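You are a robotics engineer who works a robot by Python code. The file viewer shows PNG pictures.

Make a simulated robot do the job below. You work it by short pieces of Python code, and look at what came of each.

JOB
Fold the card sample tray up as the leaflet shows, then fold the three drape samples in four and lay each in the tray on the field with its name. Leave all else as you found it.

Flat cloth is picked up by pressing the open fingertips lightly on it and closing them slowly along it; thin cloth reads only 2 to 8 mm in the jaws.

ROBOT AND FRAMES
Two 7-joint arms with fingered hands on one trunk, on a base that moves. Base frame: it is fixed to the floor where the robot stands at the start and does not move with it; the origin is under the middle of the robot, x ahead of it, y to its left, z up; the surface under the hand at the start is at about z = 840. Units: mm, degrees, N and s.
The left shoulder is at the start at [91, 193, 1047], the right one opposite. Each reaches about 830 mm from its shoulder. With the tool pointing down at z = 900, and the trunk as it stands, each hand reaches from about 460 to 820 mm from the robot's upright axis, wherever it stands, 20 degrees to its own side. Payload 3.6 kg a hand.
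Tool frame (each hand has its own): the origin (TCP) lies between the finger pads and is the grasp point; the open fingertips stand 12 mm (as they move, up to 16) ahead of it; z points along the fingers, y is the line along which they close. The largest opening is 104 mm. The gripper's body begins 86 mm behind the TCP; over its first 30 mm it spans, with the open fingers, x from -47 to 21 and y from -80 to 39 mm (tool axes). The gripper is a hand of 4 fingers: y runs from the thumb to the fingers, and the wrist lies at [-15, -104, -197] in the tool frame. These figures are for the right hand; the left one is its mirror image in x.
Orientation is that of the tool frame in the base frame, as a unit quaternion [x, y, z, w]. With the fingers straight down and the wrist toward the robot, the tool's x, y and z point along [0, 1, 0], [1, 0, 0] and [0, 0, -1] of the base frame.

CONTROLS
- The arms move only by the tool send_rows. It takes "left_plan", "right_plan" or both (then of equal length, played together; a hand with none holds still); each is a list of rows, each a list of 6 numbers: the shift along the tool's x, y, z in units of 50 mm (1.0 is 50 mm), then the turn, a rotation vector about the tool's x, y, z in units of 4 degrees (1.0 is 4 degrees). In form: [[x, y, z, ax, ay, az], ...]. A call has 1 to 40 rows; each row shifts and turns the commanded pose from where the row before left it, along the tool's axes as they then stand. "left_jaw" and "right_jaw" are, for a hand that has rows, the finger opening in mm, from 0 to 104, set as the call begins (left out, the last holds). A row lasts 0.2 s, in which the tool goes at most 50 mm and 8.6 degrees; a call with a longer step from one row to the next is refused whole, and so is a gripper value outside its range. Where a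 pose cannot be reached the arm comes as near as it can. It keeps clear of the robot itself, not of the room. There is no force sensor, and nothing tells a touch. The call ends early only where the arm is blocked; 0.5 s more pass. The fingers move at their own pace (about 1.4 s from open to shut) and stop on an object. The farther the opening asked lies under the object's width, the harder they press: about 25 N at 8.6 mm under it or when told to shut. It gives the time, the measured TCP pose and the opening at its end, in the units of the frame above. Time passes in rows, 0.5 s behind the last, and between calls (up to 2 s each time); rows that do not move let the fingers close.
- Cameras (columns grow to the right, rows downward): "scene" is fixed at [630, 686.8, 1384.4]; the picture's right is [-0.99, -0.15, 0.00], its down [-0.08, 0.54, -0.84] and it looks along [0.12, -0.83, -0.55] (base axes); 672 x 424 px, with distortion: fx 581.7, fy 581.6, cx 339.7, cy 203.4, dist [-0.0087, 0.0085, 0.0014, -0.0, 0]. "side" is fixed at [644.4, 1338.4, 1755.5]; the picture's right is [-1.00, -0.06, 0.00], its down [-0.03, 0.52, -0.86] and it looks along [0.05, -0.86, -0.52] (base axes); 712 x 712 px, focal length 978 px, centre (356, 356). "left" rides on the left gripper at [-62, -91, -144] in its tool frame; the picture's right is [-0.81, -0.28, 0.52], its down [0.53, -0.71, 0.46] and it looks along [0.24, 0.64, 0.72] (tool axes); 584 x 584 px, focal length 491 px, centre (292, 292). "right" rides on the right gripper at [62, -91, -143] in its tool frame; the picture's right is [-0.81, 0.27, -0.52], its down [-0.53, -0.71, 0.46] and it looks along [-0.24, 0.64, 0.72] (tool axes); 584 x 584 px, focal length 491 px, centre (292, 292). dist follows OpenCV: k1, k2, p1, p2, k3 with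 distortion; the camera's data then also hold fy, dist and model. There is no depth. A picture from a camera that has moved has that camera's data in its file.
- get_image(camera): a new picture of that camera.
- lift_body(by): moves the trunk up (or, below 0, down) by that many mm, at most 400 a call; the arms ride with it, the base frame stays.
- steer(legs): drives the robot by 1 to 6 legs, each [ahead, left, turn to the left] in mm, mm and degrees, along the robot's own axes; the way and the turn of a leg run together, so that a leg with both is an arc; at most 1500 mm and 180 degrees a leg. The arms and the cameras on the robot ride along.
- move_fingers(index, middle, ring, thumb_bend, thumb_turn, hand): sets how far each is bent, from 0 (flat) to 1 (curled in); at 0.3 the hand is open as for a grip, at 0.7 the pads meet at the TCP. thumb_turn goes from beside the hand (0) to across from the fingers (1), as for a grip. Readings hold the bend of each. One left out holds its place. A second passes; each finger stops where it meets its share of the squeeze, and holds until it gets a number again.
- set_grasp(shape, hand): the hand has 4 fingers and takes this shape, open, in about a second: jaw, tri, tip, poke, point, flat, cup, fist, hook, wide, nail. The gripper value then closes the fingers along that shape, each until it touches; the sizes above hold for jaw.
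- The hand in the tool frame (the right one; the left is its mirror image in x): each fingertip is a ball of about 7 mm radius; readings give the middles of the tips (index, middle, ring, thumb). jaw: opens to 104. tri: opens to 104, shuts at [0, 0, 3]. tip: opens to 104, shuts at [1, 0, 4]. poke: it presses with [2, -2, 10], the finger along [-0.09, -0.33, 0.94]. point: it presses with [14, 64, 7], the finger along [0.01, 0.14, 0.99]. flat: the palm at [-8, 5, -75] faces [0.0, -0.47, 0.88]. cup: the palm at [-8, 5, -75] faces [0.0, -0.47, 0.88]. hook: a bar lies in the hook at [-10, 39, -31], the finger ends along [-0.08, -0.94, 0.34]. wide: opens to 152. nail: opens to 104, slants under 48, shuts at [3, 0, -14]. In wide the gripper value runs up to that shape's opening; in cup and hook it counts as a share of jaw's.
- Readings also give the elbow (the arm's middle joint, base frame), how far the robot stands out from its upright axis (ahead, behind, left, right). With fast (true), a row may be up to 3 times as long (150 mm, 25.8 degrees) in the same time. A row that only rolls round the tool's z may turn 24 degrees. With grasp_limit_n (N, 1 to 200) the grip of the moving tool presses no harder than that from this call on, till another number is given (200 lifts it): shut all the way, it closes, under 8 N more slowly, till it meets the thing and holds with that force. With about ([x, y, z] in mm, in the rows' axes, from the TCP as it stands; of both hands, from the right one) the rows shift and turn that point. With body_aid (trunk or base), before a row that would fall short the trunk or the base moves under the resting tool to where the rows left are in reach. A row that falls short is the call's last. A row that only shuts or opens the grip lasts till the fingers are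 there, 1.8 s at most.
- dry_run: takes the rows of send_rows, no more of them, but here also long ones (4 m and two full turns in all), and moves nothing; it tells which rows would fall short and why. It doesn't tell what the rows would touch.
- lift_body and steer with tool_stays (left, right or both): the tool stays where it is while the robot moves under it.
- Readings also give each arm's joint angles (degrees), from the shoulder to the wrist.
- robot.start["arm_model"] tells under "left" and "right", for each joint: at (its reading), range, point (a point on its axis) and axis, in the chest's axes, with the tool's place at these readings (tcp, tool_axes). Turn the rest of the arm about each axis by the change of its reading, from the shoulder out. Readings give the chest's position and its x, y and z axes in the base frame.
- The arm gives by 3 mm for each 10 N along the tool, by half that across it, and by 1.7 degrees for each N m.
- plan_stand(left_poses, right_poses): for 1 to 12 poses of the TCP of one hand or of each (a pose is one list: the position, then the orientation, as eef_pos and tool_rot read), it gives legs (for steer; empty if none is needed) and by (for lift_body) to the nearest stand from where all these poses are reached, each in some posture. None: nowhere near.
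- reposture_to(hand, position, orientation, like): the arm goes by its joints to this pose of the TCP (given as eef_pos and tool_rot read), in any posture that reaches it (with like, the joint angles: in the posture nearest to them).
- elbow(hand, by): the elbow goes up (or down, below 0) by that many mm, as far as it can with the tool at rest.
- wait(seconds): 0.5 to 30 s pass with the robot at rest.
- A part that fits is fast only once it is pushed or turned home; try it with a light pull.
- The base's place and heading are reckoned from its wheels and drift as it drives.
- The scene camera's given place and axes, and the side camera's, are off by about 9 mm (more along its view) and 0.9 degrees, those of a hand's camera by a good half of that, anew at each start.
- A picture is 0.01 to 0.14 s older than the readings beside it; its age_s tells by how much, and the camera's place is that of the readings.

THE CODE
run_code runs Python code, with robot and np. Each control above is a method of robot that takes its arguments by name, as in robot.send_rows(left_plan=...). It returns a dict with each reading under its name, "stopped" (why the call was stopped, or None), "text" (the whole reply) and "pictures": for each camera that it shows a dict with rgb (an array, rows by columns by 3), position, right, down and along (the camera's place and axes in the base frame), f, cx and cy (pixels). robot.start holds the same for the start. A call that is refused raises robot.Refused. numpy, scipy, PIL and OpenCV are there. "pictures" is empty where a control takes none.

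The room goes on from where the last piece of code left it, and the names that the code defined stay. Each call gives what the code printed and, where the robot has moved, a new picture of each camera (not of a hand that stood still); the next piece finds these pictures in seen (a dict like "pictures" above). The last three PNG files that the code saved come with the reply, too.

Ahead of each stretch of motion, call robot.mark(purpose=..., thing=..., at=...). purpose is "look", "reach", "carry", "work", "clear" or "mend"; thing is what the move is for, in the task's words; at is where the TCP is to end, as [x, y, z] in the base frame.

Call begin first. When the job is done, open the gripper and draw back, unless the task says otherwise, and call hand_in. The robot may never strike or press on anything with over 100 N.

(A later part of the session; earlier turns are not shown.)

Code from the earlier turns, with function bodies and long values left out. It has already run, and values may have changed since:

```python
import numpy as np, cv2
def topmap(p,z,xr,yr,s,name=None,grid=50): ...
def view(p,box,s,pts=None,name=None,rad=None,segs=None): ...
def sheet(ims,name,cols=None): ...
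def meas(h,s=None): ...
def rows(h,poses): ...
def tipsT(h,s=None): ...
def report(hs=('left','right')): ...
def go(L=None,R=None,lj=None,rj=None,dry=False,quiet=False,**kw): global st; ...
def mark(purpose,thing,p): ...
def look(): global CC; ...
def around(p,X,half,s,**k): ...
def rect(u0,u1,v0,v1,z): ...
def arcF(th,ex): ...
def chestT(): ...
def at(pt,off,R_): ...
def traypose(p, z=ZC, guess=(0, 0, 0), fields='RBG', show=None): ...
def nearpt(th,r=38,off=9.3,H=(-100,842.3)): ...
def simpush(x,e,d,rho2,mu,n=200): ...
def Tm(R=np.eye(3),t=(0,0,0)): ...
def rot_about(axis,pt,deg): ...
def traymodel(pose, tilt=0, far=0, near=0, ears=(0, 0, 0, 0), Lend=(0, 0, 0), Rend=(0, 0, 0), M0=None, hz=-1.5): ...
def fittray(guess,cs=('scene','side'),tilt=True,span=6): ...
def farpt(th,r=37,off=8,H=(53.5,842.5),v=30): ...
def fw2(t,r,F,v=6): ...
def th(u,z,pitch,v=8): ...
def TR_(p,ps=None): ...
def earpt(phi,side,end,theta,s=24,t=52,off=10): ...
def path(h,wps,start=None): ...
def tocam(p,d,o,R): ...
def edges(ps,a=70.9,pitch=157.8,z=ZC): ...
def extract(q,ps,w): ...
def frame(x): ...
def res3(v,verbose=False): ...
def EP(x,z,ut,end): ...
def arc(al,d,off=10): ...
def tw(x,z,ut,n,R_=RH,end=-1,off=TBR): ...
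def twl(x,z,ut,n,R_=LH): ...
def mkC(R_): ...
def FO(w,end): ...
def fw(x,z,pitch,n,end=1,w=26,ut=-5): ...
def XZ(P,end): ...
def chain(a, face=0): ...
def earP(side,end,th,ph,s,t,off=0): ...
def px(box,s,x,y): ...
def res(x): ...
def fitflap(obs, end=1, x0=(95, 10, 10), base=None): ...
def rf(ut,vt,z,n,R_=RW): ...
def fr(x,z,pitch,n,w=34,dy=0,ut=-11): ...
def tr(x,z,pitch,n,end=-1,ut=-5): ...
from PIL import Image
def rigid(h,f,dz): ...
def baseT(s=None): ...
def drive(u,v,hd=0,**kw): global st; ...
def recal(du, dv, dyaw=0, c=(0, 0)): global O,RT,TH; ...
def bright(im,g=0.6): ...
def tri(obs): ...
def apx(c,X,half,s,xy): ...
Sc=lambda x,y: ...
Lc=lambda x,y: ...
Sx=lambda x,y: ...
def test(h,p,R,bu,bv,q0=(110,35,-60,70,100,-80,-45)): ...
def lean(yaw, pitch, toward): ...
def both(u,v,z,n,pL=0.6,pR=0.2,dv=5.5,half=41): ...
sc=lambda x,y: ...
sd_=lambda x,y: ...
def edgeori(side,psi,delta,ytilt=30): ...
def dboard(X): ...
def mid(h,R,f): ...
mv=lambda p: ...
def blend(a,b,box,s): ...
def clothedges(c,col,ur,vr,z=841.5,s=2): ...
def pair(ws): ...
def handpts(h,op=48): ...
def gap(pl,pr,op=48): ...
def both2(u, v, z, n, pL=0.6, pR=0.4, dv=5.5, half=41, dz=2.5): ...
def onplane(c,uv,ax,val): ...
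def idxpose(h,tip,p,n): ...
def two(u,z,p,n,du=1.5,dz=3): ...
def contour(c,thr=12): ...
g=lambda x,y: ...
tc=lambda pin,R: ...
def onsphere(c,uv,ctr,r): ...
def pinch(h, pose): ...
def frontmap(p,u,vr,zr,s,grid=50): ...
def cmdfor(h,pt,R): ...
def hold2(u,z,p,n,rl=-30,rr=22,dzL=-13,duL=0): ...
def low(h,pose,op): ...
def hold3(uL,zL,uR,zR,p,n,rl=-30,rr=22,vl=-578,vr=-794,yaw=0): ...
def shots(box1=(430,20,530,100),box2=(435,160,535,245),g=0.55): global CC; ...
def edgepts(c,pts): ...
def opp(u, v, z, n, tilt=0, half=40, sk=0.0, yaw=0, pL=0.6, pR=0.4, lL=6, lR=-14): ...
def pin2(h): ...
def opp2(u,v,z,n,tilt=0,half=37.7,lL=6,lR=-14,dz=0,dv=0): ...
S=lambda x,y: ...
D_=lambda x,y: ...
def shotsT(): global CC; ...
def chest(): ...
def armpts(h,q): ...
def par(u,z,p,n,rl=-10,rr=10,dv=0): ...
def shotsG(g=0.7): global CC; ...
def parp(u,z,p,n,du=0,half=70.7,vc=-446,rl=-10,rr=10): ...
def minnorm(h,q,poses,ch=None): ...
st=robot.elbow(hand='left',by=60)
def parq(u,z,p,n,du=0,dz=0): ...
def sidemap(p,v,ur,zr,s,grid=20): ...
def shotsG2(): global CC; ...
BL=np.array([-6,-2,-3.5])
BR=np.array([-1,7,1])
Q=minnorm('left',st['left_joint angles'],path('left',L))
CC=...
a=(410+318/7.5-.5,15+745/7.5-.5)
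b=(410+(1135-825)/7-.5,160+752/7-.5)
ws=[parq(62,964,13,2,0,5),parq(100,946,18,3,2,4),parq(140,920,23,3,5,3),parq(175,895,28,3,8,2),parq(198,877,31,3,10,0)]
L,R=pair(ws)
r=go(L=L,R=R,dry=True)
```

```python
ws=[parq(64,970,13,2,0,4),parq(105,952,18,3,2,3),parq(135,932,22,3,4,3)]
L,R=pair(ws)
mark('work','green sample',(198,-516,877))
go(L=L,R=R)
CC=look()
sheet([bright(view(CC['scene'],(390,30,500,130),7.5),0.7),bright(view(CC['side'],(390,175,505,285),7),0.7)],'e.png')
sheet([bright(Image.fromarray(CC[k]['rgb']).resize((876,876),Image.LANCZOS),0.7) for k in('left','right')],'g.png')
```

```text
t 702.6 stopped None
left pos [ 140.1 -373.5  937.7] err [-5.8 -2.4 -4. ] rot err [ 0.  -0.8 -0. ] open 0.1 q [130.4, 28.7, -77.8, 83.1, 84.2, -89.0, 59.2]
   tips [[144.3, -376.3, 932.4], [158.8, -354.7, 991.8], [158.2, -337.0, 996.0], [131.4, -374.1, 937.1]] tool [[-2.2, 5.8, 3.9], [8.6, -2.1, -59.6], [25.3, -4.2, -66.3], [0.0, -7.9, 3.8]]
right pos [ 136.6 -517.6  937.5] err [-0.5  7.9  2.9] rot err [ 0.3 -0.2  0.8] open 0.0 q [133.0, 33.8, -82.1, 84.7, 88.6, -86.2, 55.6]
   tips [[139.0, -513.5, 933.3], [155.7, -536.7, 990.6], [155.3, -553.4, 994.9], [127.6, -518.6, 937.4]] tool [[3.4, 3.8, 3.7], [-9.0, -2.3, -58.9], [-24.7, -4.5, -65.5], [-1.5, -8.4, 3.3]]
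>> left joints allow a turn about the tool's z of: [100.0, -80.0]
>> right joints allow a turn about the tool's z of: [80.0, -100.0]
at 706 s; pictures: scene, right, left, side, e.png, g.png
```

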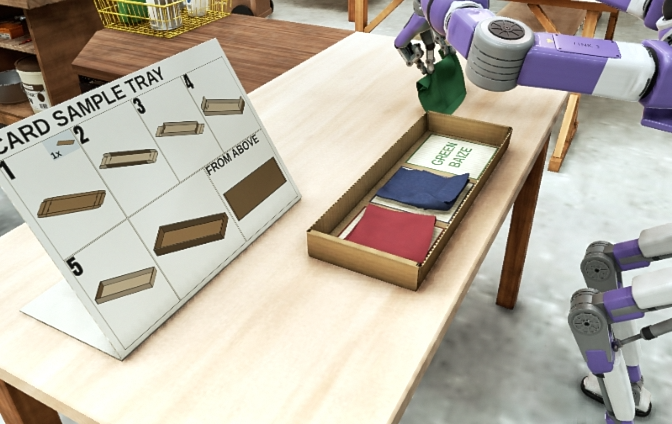

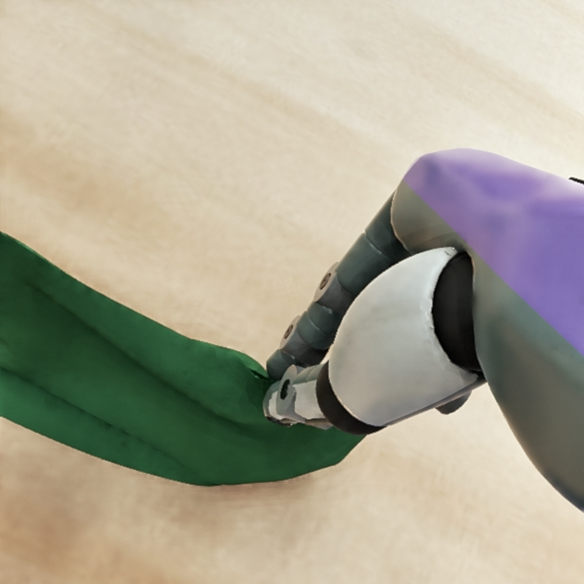

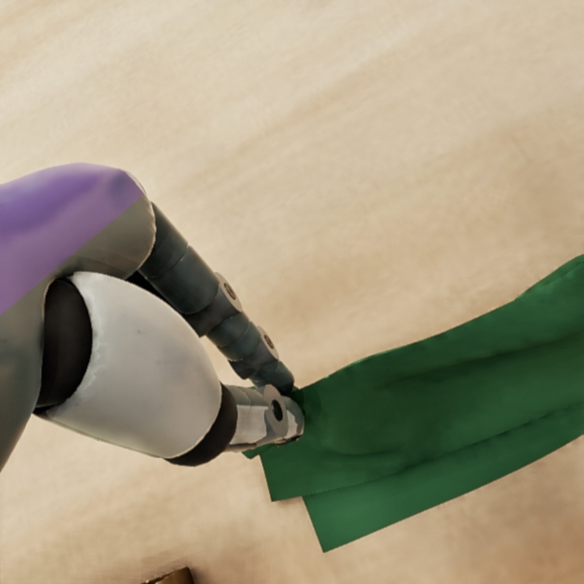

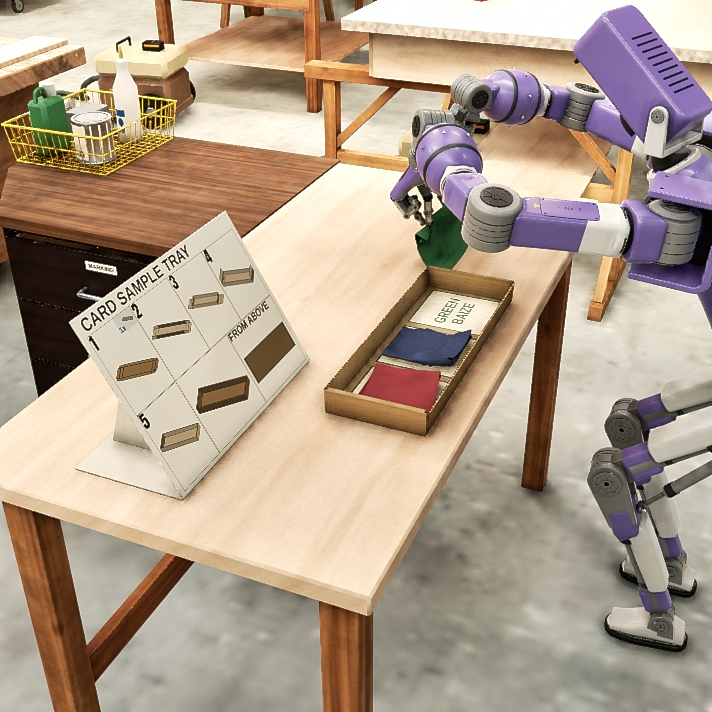

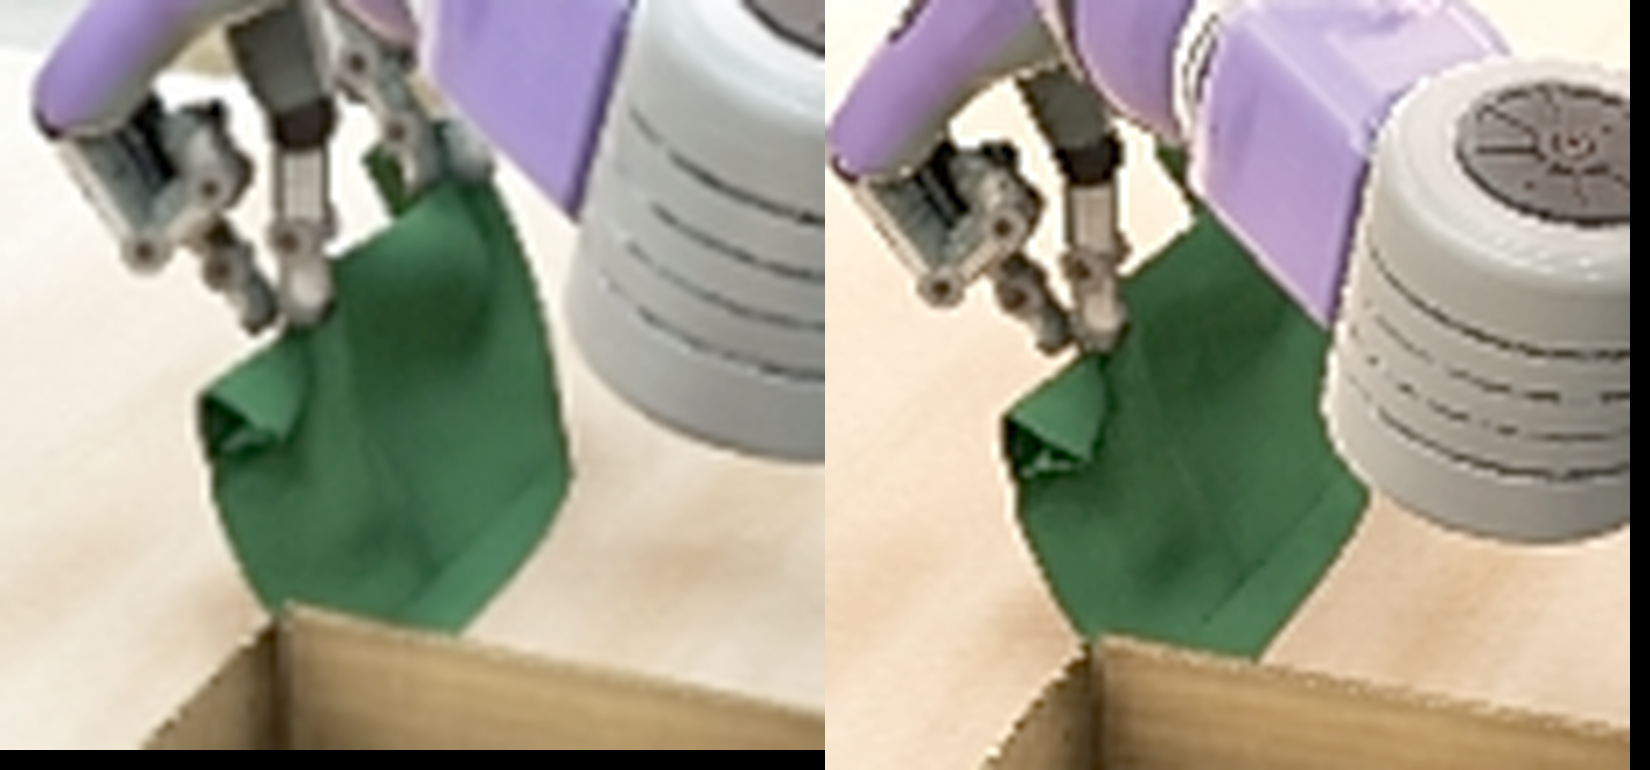

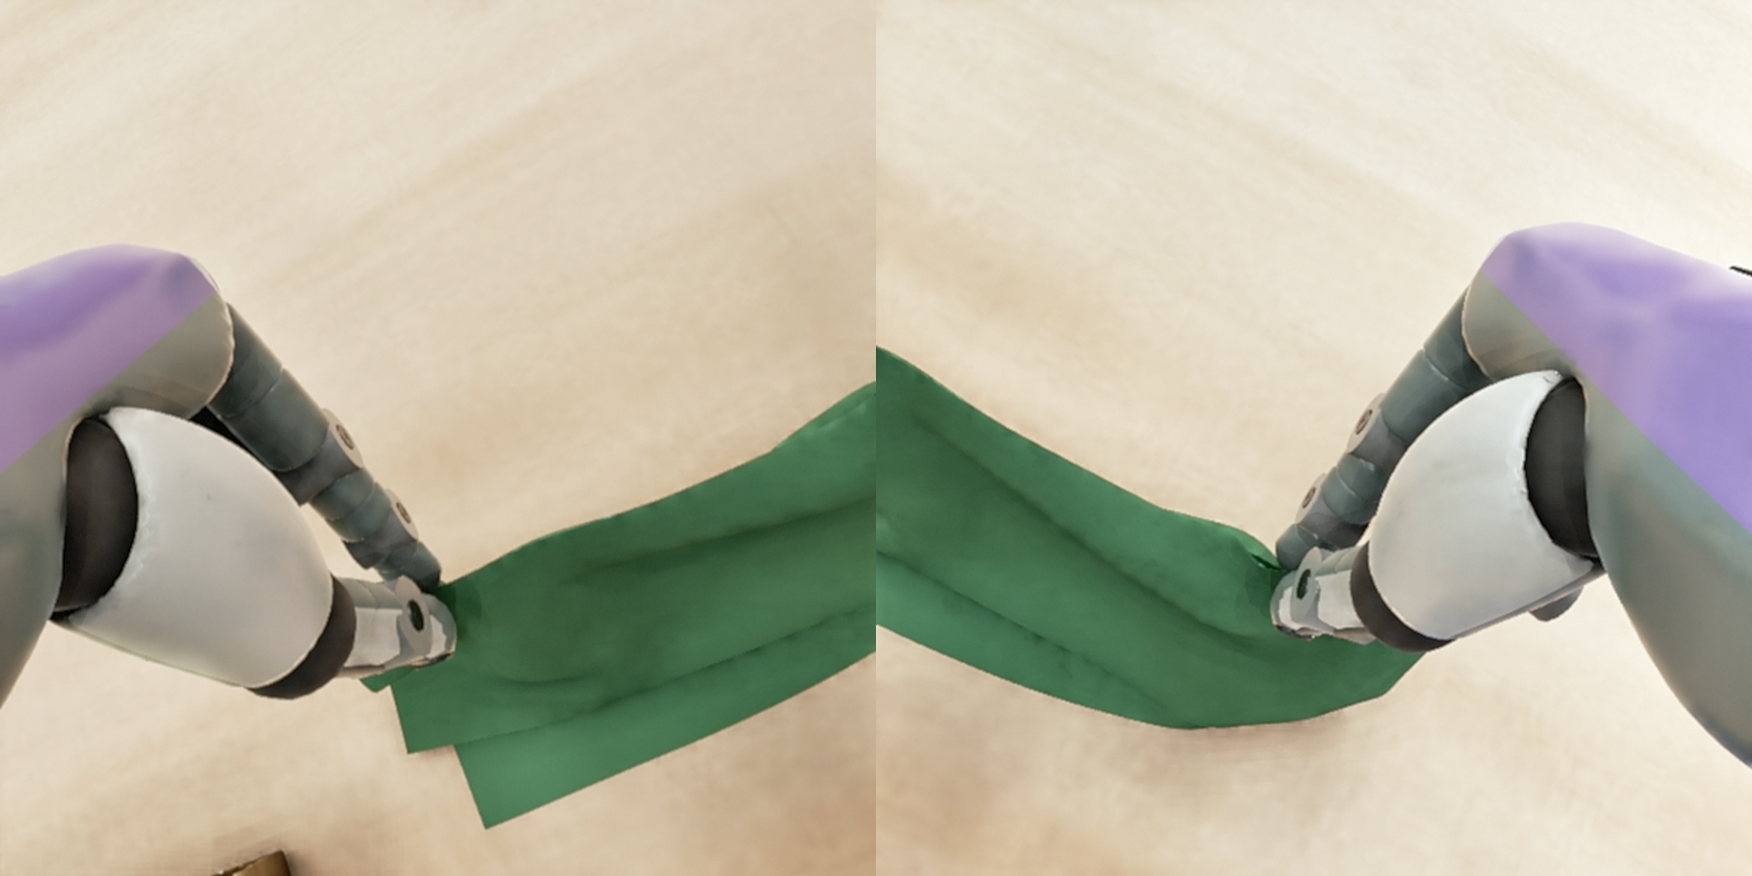

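```python
BL=np.array([-5.8,-2.4,-4]); BR=np.array([-0.5,7.9,2.9])
ws=[parq(160,910,25,2,6,2),parq(184,888,29,3,9,0),parq(198,872,31,3,12,-3)]
L,R=pair(ws)
r=go(L=L,R=R,dry=True)
def shotsG3():
    global CC
    CC=look()
    sheet([bright(view(CC['scene'],(372,55,472,125),8.5),0.7),bright(view(CC['side'],(368,205,472,280),8.2),0.7)],'e.png')
    sheet([bright(Image.fromarray(CC[k]['rgb']).resize((876,876),Image.LANCZOS),0.7) for k in('left','right')],'g.png')
    sheet([bright(topmap(CC[k],843,(50,250),(-600,-290),2.4),0.7) for k in ('left','right','scene','side')],'h.png',2)
if 'every row' in r['text']:
    go(L=L,R=R); shotsG3()
```

```text
left rows 8 max step [18.2  1.5]
right rows 8 max step [17.7  1.5]
every row is in reach
left fingertips at the last pose, as now bent (base frame): [[693.0, -603.0, 865.0], [722.0, -591.0, 923.0], [729.0, -574.0, 927.0], [682.0, -597.0, 873.0]]
right fingertips at the last pose, as now bent (base frame): [[633.0, -730.0, 868.0], [649.0, -760.0, 923.0], [644.0, -776.0, 927.0], [621.0, -731.0, 874.0]]
t 712.2 stopped None
left pos [ 207.3 -371.7  872.4] err [-5.9 -1.1 -3.3] rot err [ 0.  -0.8  0.4] open 0.1 q [125.7, 12.6, -78.7, 44.5, 85.0, -87.7, 37.5]
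   tips [[211.2, -374.3, 865.4], [234.1, -352.8, 922.9], [234.1, -335.1, 927.2], [198.6, -372.4, 873.1]] tool [[-1.9, 6.9, 4.5], [8.6, -2.1, -59.6], [25.3, -4.2, -66.3], [0.0, -7.9, 3.8]]
right pos [ 197.4 -518.3  874.7] err [1.2 8.1 2.5] rot err [ 0.2 -0.2  0.6] open 0.0 q [127.0, 18.9, -83.1, 51.4, 90.0, -86.8, 37.3]
   tips [[199.0, -514.3, 870.1], [224.5, -537.2, 924.3], [224.7, -553.9, 928.6], [188.4, -519.3, 876.0]] tool [[3.4, 3.8, 3.7], [-9.0, -2.3, -58.9], [-24.7, -4.5, -65.5], [-1.5, -8.4, 3.3]]
>> left joints allow a turn about the tool's z of: [40.0, -30.0]
>> right joints allow a turn about the tool's z of: [40.0, -50.0]
at 715 s; pictures: scene, right, left, side, e.png, g.png, h.png
```

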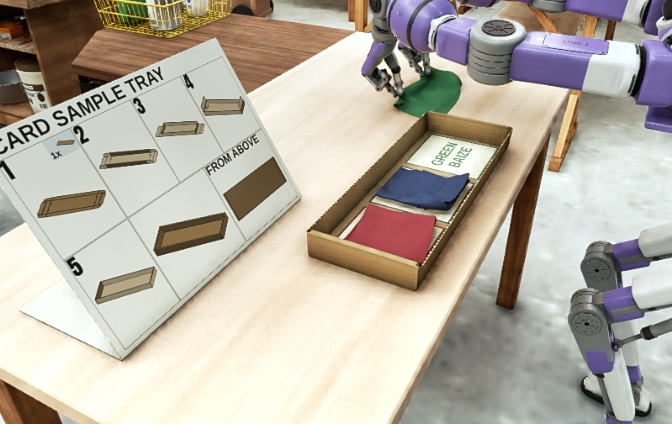

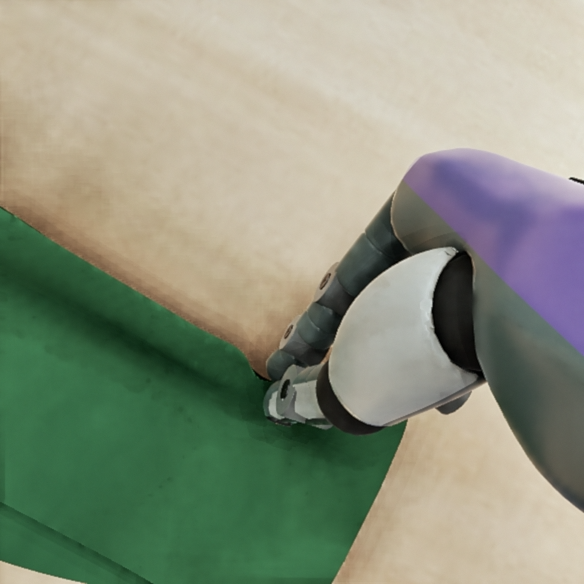

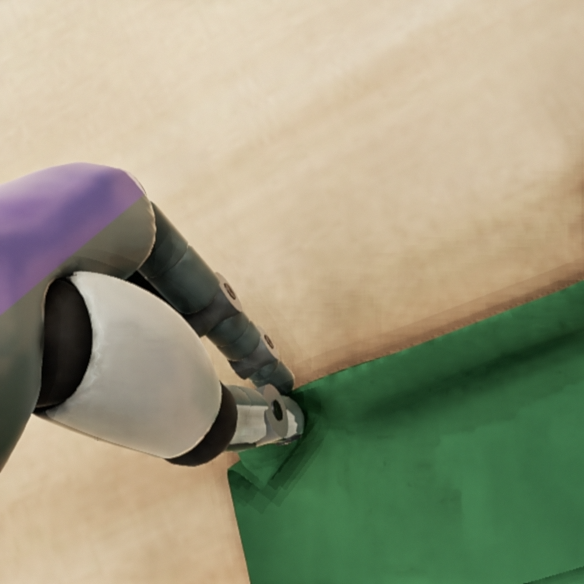

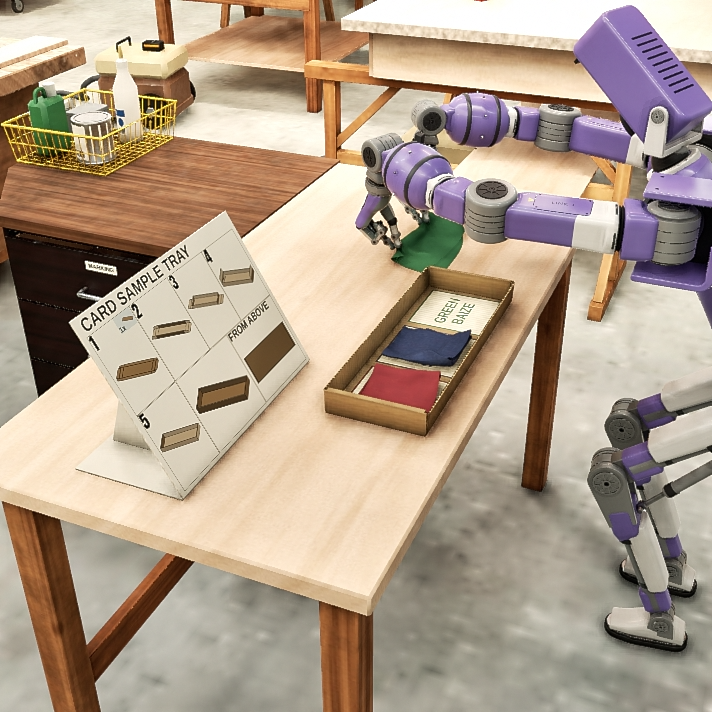

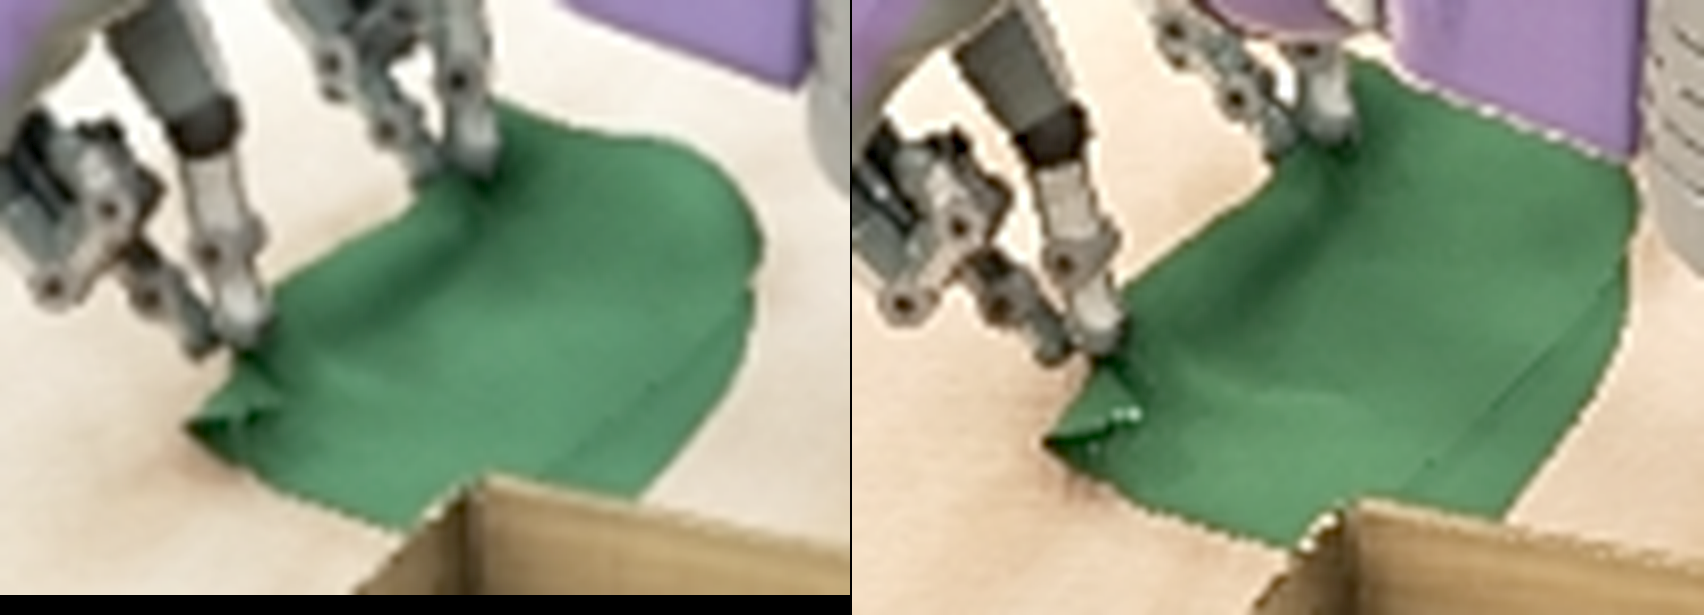

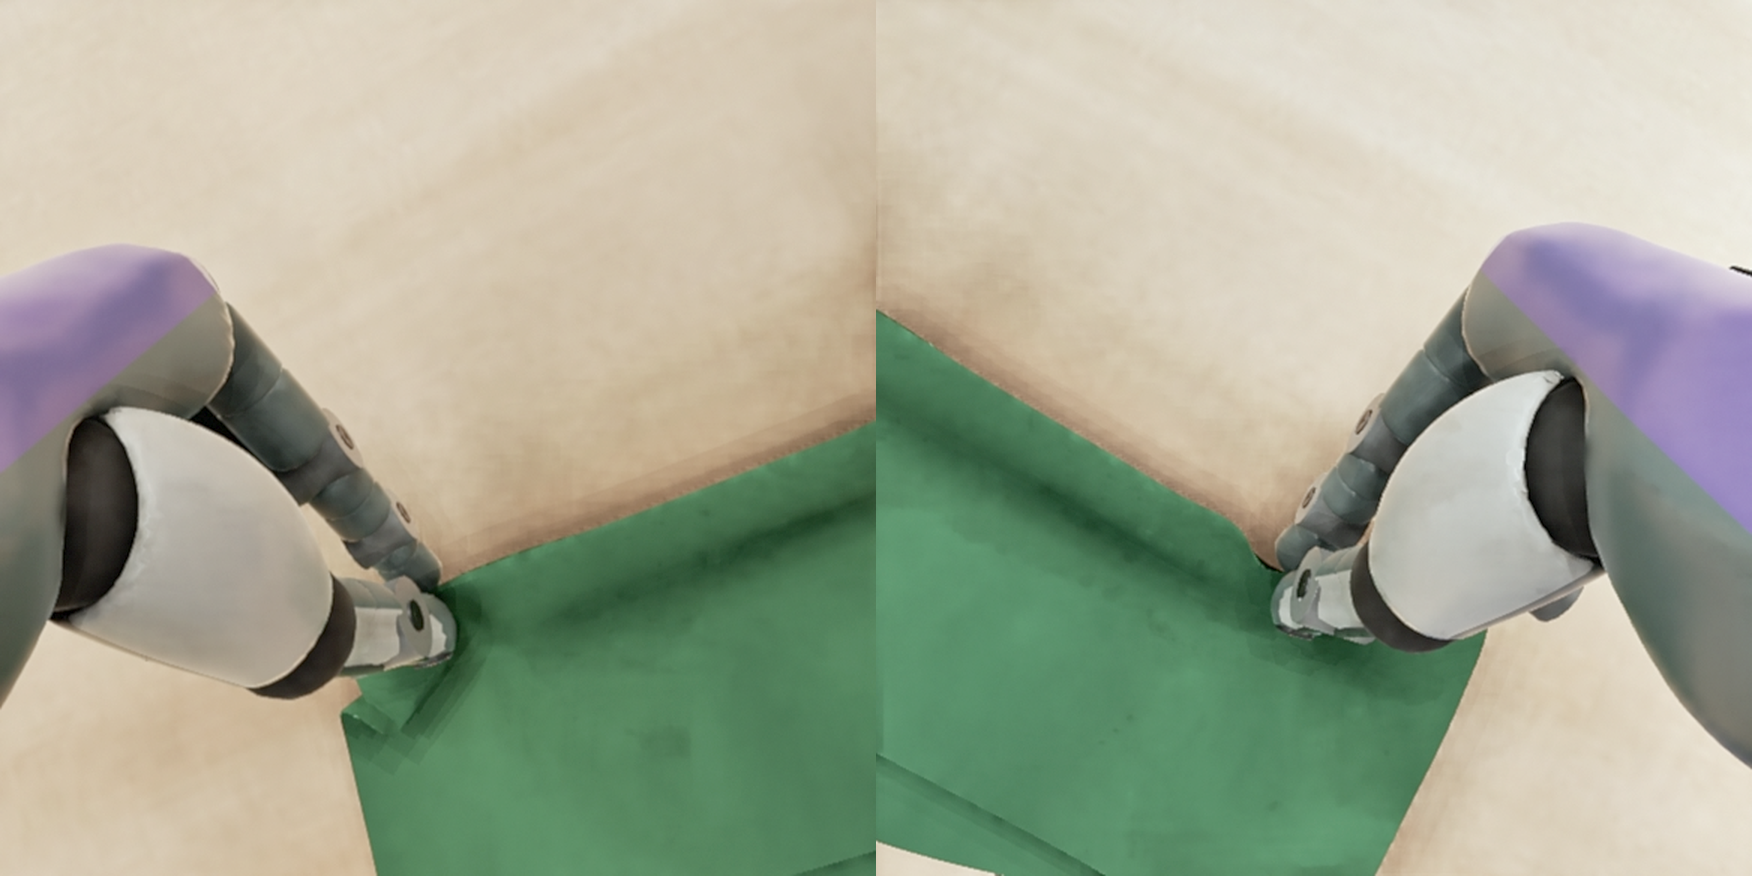

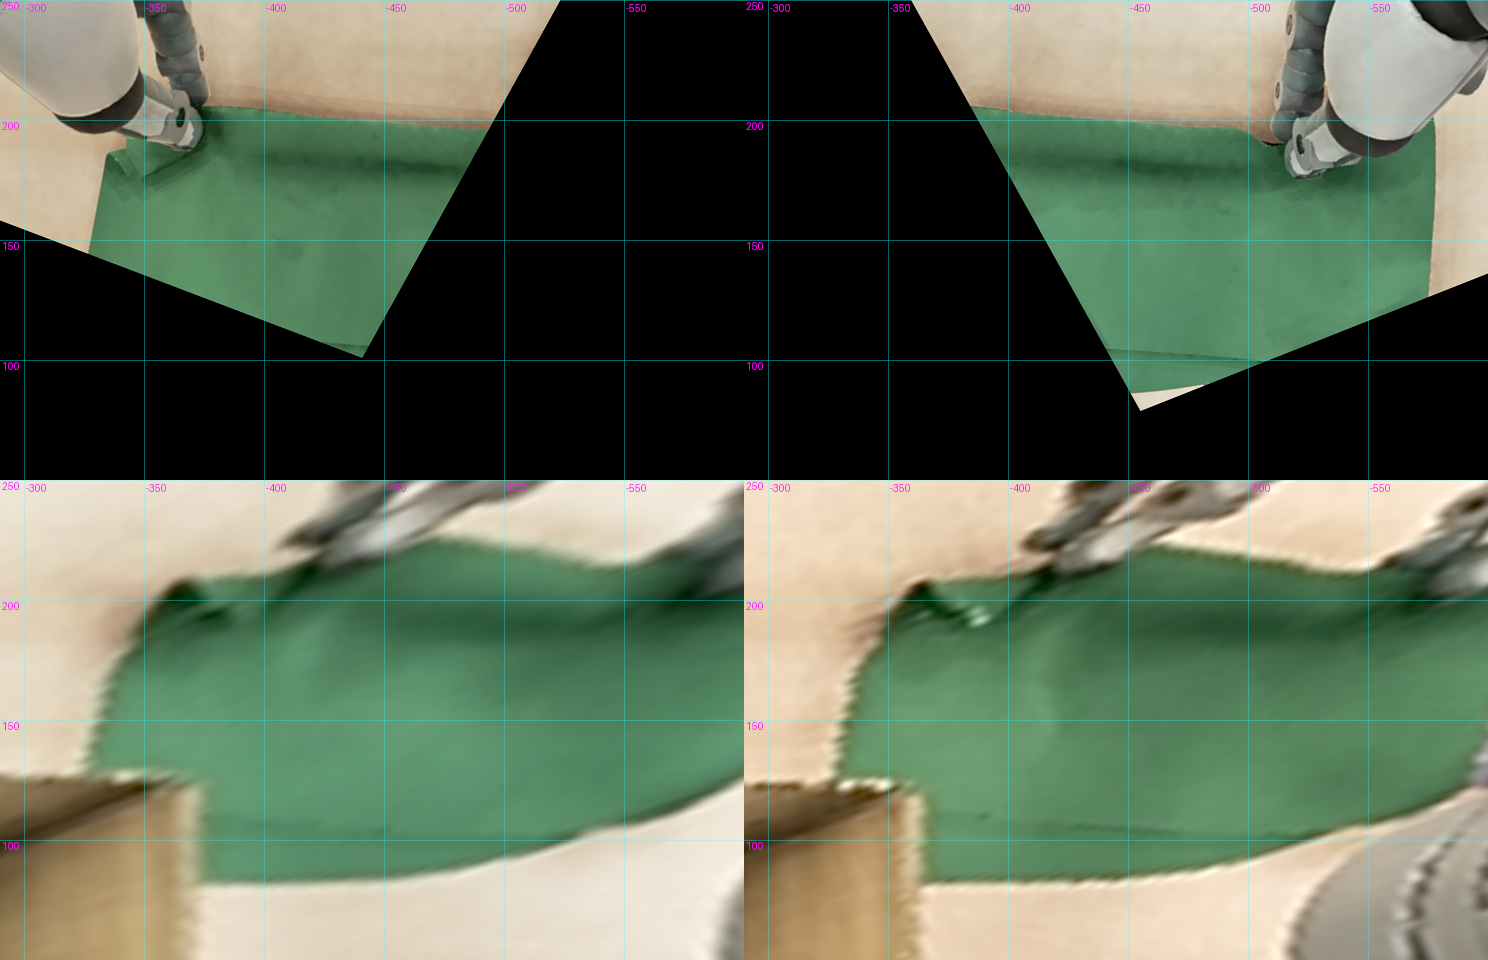

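```python
S=lambda x,y:(372+x/8.5-.5,55+y/8.5-.5)
for p in [(500,103),(600,132),(680,140),(725,172),(755,215),(762,245),(750,285),(745,350)]:
    print(p,onplane('scene',S(*p),1,-572),onplane('scene',S(*p),2,843))
sheet([bright(view(CC['scene'],(420,58,475,115),15),0.7),bright(view(CC['side'],(425,208,480,265),15),0.7)],'e.png')
sheet([bright(view(CC['left'],(190,380,370,540),5),0.7),bright(view(CC['right'],(200,330,440,584),3.3),0.7)],'g.png')
```

```text
(500, 103) [ 196.9 -572.   871.1] [ 223.1 -647.9  843. ]
(600, 132) [ 165.  -572.   867.2] [ 185.9 -637.1  843. ]
(680, 140) [ 140.2 -572.   868.8] [ 161.3 -641.5  843. ]
(725, 172) [ 125.6 -572.   861.4] [ 139.9 -620.8  843. ]
(755, 215) [ 115.1 -572.   849.8] [ 120.2 -589.7  843. ]
(762, 245) [ 112. -572.  841.] [ 110.6 -566.9  843. ]
(750, 285) [ 114.3 -572.   828.1] [ 103.7 -534.7  843. ]
(745, 350) [ 113.7 -572.   807.5] [  89.4 -486.6  843. ]
at 715 s; pictures: e.png, g.png
```

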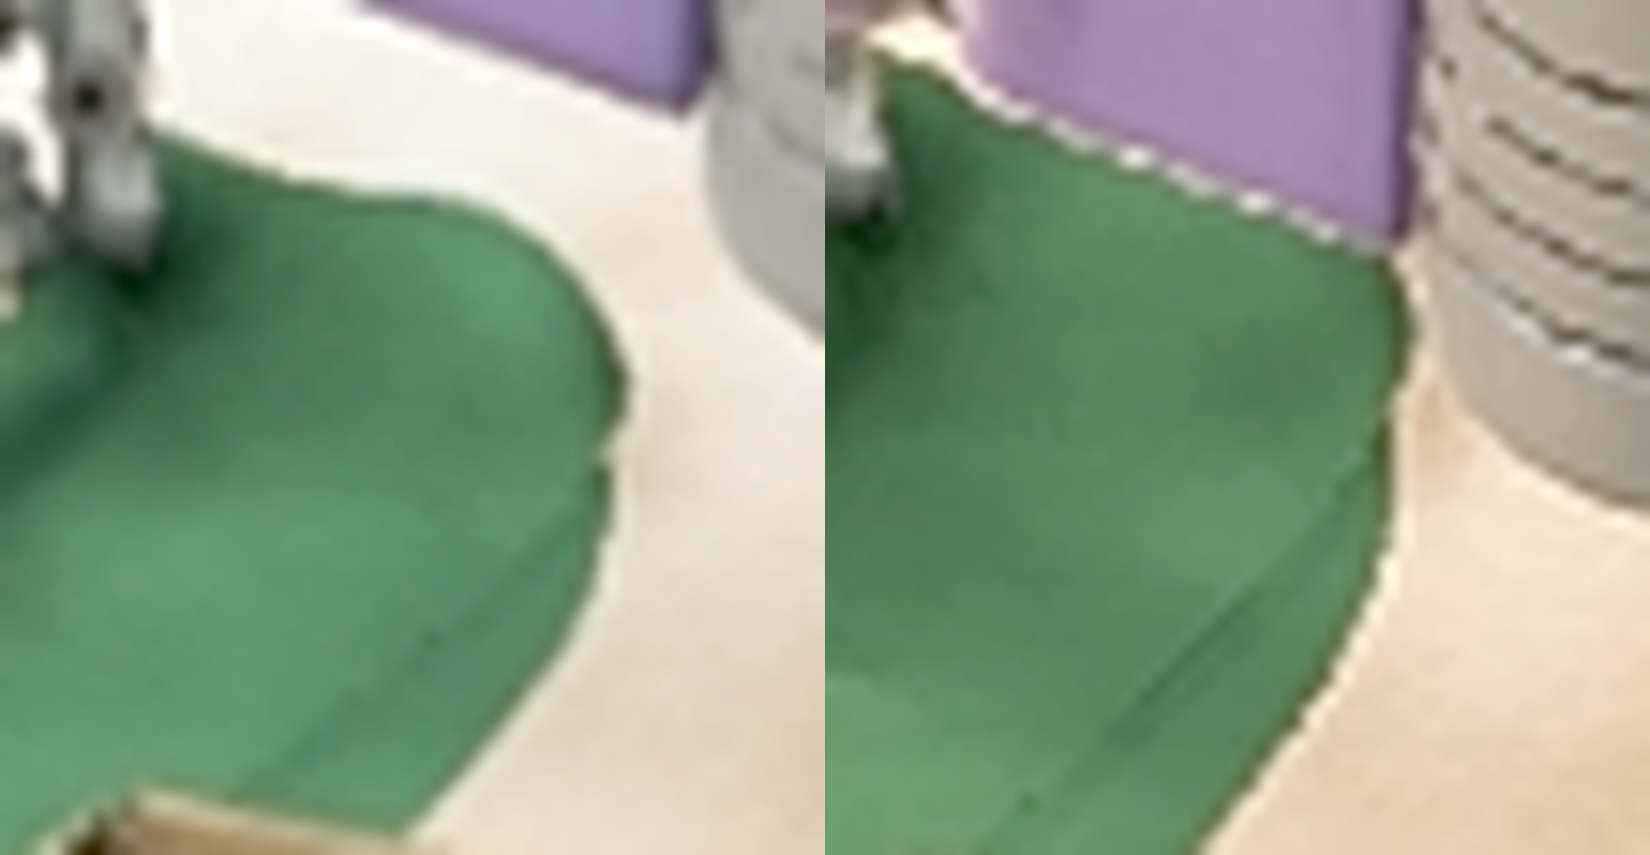

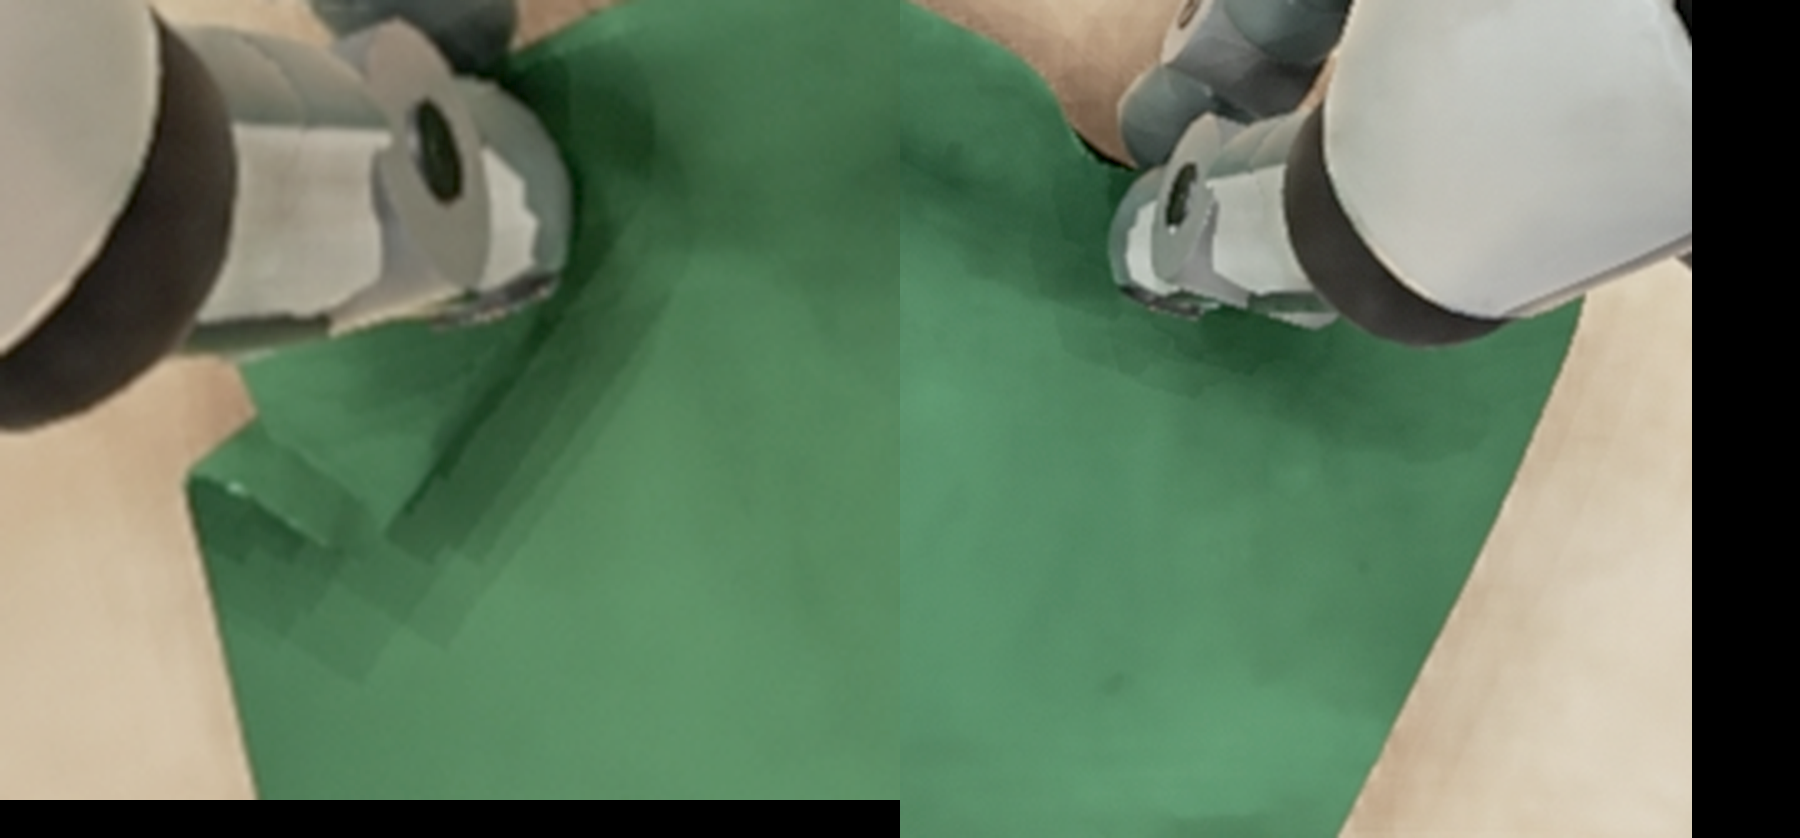

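```python
L,R=pair([parq(208,865,25,3,10,-2)])
print(low('left',L[0][:2],0)[0]+BL[2],low('right',R[0][:2],0)[0]+BR[2])
L2,R2=pair([parq(219,867,20,3,10,-1)])
print(low('left',L2[0][:2],28)[0]+BL[2],low('right',R2[0][:2],28)[0]+BR[2])
r=go(L=L+L2,R=R+R2,dry=True)
if 'every row' in r['text']:
    go(L=L,R=R,quiet=True)
    mark('clear','green sample',R2[-1][0])
    go(L=L2,R=R2,lj=28,rj=28); shotsG3()
```

```text
850.5 852.9
849.4 850.8
left rows 6 max step [4.2 2. ]
right rows 6 max step [4.8 2. ]
every row is in reach
left fingertips at the last pose, as now bent (base frame): [[713.0, -610.0, 864.0], [731.0, -594.0, 925.0], [737.0, -577.0, 929.0], [701.0, -603.0, 869.0]]
right fingertips at the last pose, as now bent (base frame): [[654.0, -737.0, 865.0], [660.0, -764.0, 923.0], [654.0, -780.0, 927.0], [641.0, -738.0, 868.0]]
t 721.5 stopped None
left pos [ 227.5 -372.   870. ] err [-5.1 -1.3 -3.3] rot err [-0.1 -0.7  0.2] open 28.2 q [125.5, 18.1, -81.1, 56.8, 80.3, -78.3, 43.6]
   tips [[246.7, -373.0, 859.9], [238.5, -355.4, 914.4], [237.7, -337.1, 920.0], [205.2, -372.8, 874.0]] tool [[-0.5, 21.4, 3.3], [8.3, -4.3, -47.7], [25.5, -6.8, -55.9], [-0.1, -22.4, 3.7]]
right pos [ 217.4 -517.6  869.3] err [-0.1  8.8  1.5] rot err [0.6 0.2 0.8] open 28.5 q [127.3, 23.8, -85.6, 61.6, 85.6, -76.3, 42.0]
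   tips [[236.3, -516.7, 858.5], [229.1, -535.2, 912.7], [228.6, -551.7, 918.2], [195.2, -517.6, 874.0]] tool [[-0.1, 21.4, 3.7], [-9.3, -4.3, -47.2], [-24.6, -7.0, -55.0], [-0.2, -22.5, 3.3]]
>> left joints allow a turn about the tool's z of: [50.0, -40.0]
>> right joints allow a turn about the tool's z of: [50.0, -60.0]
at 721 s; pictures: scene, right, left, side, e.png, g.png, h.png
```

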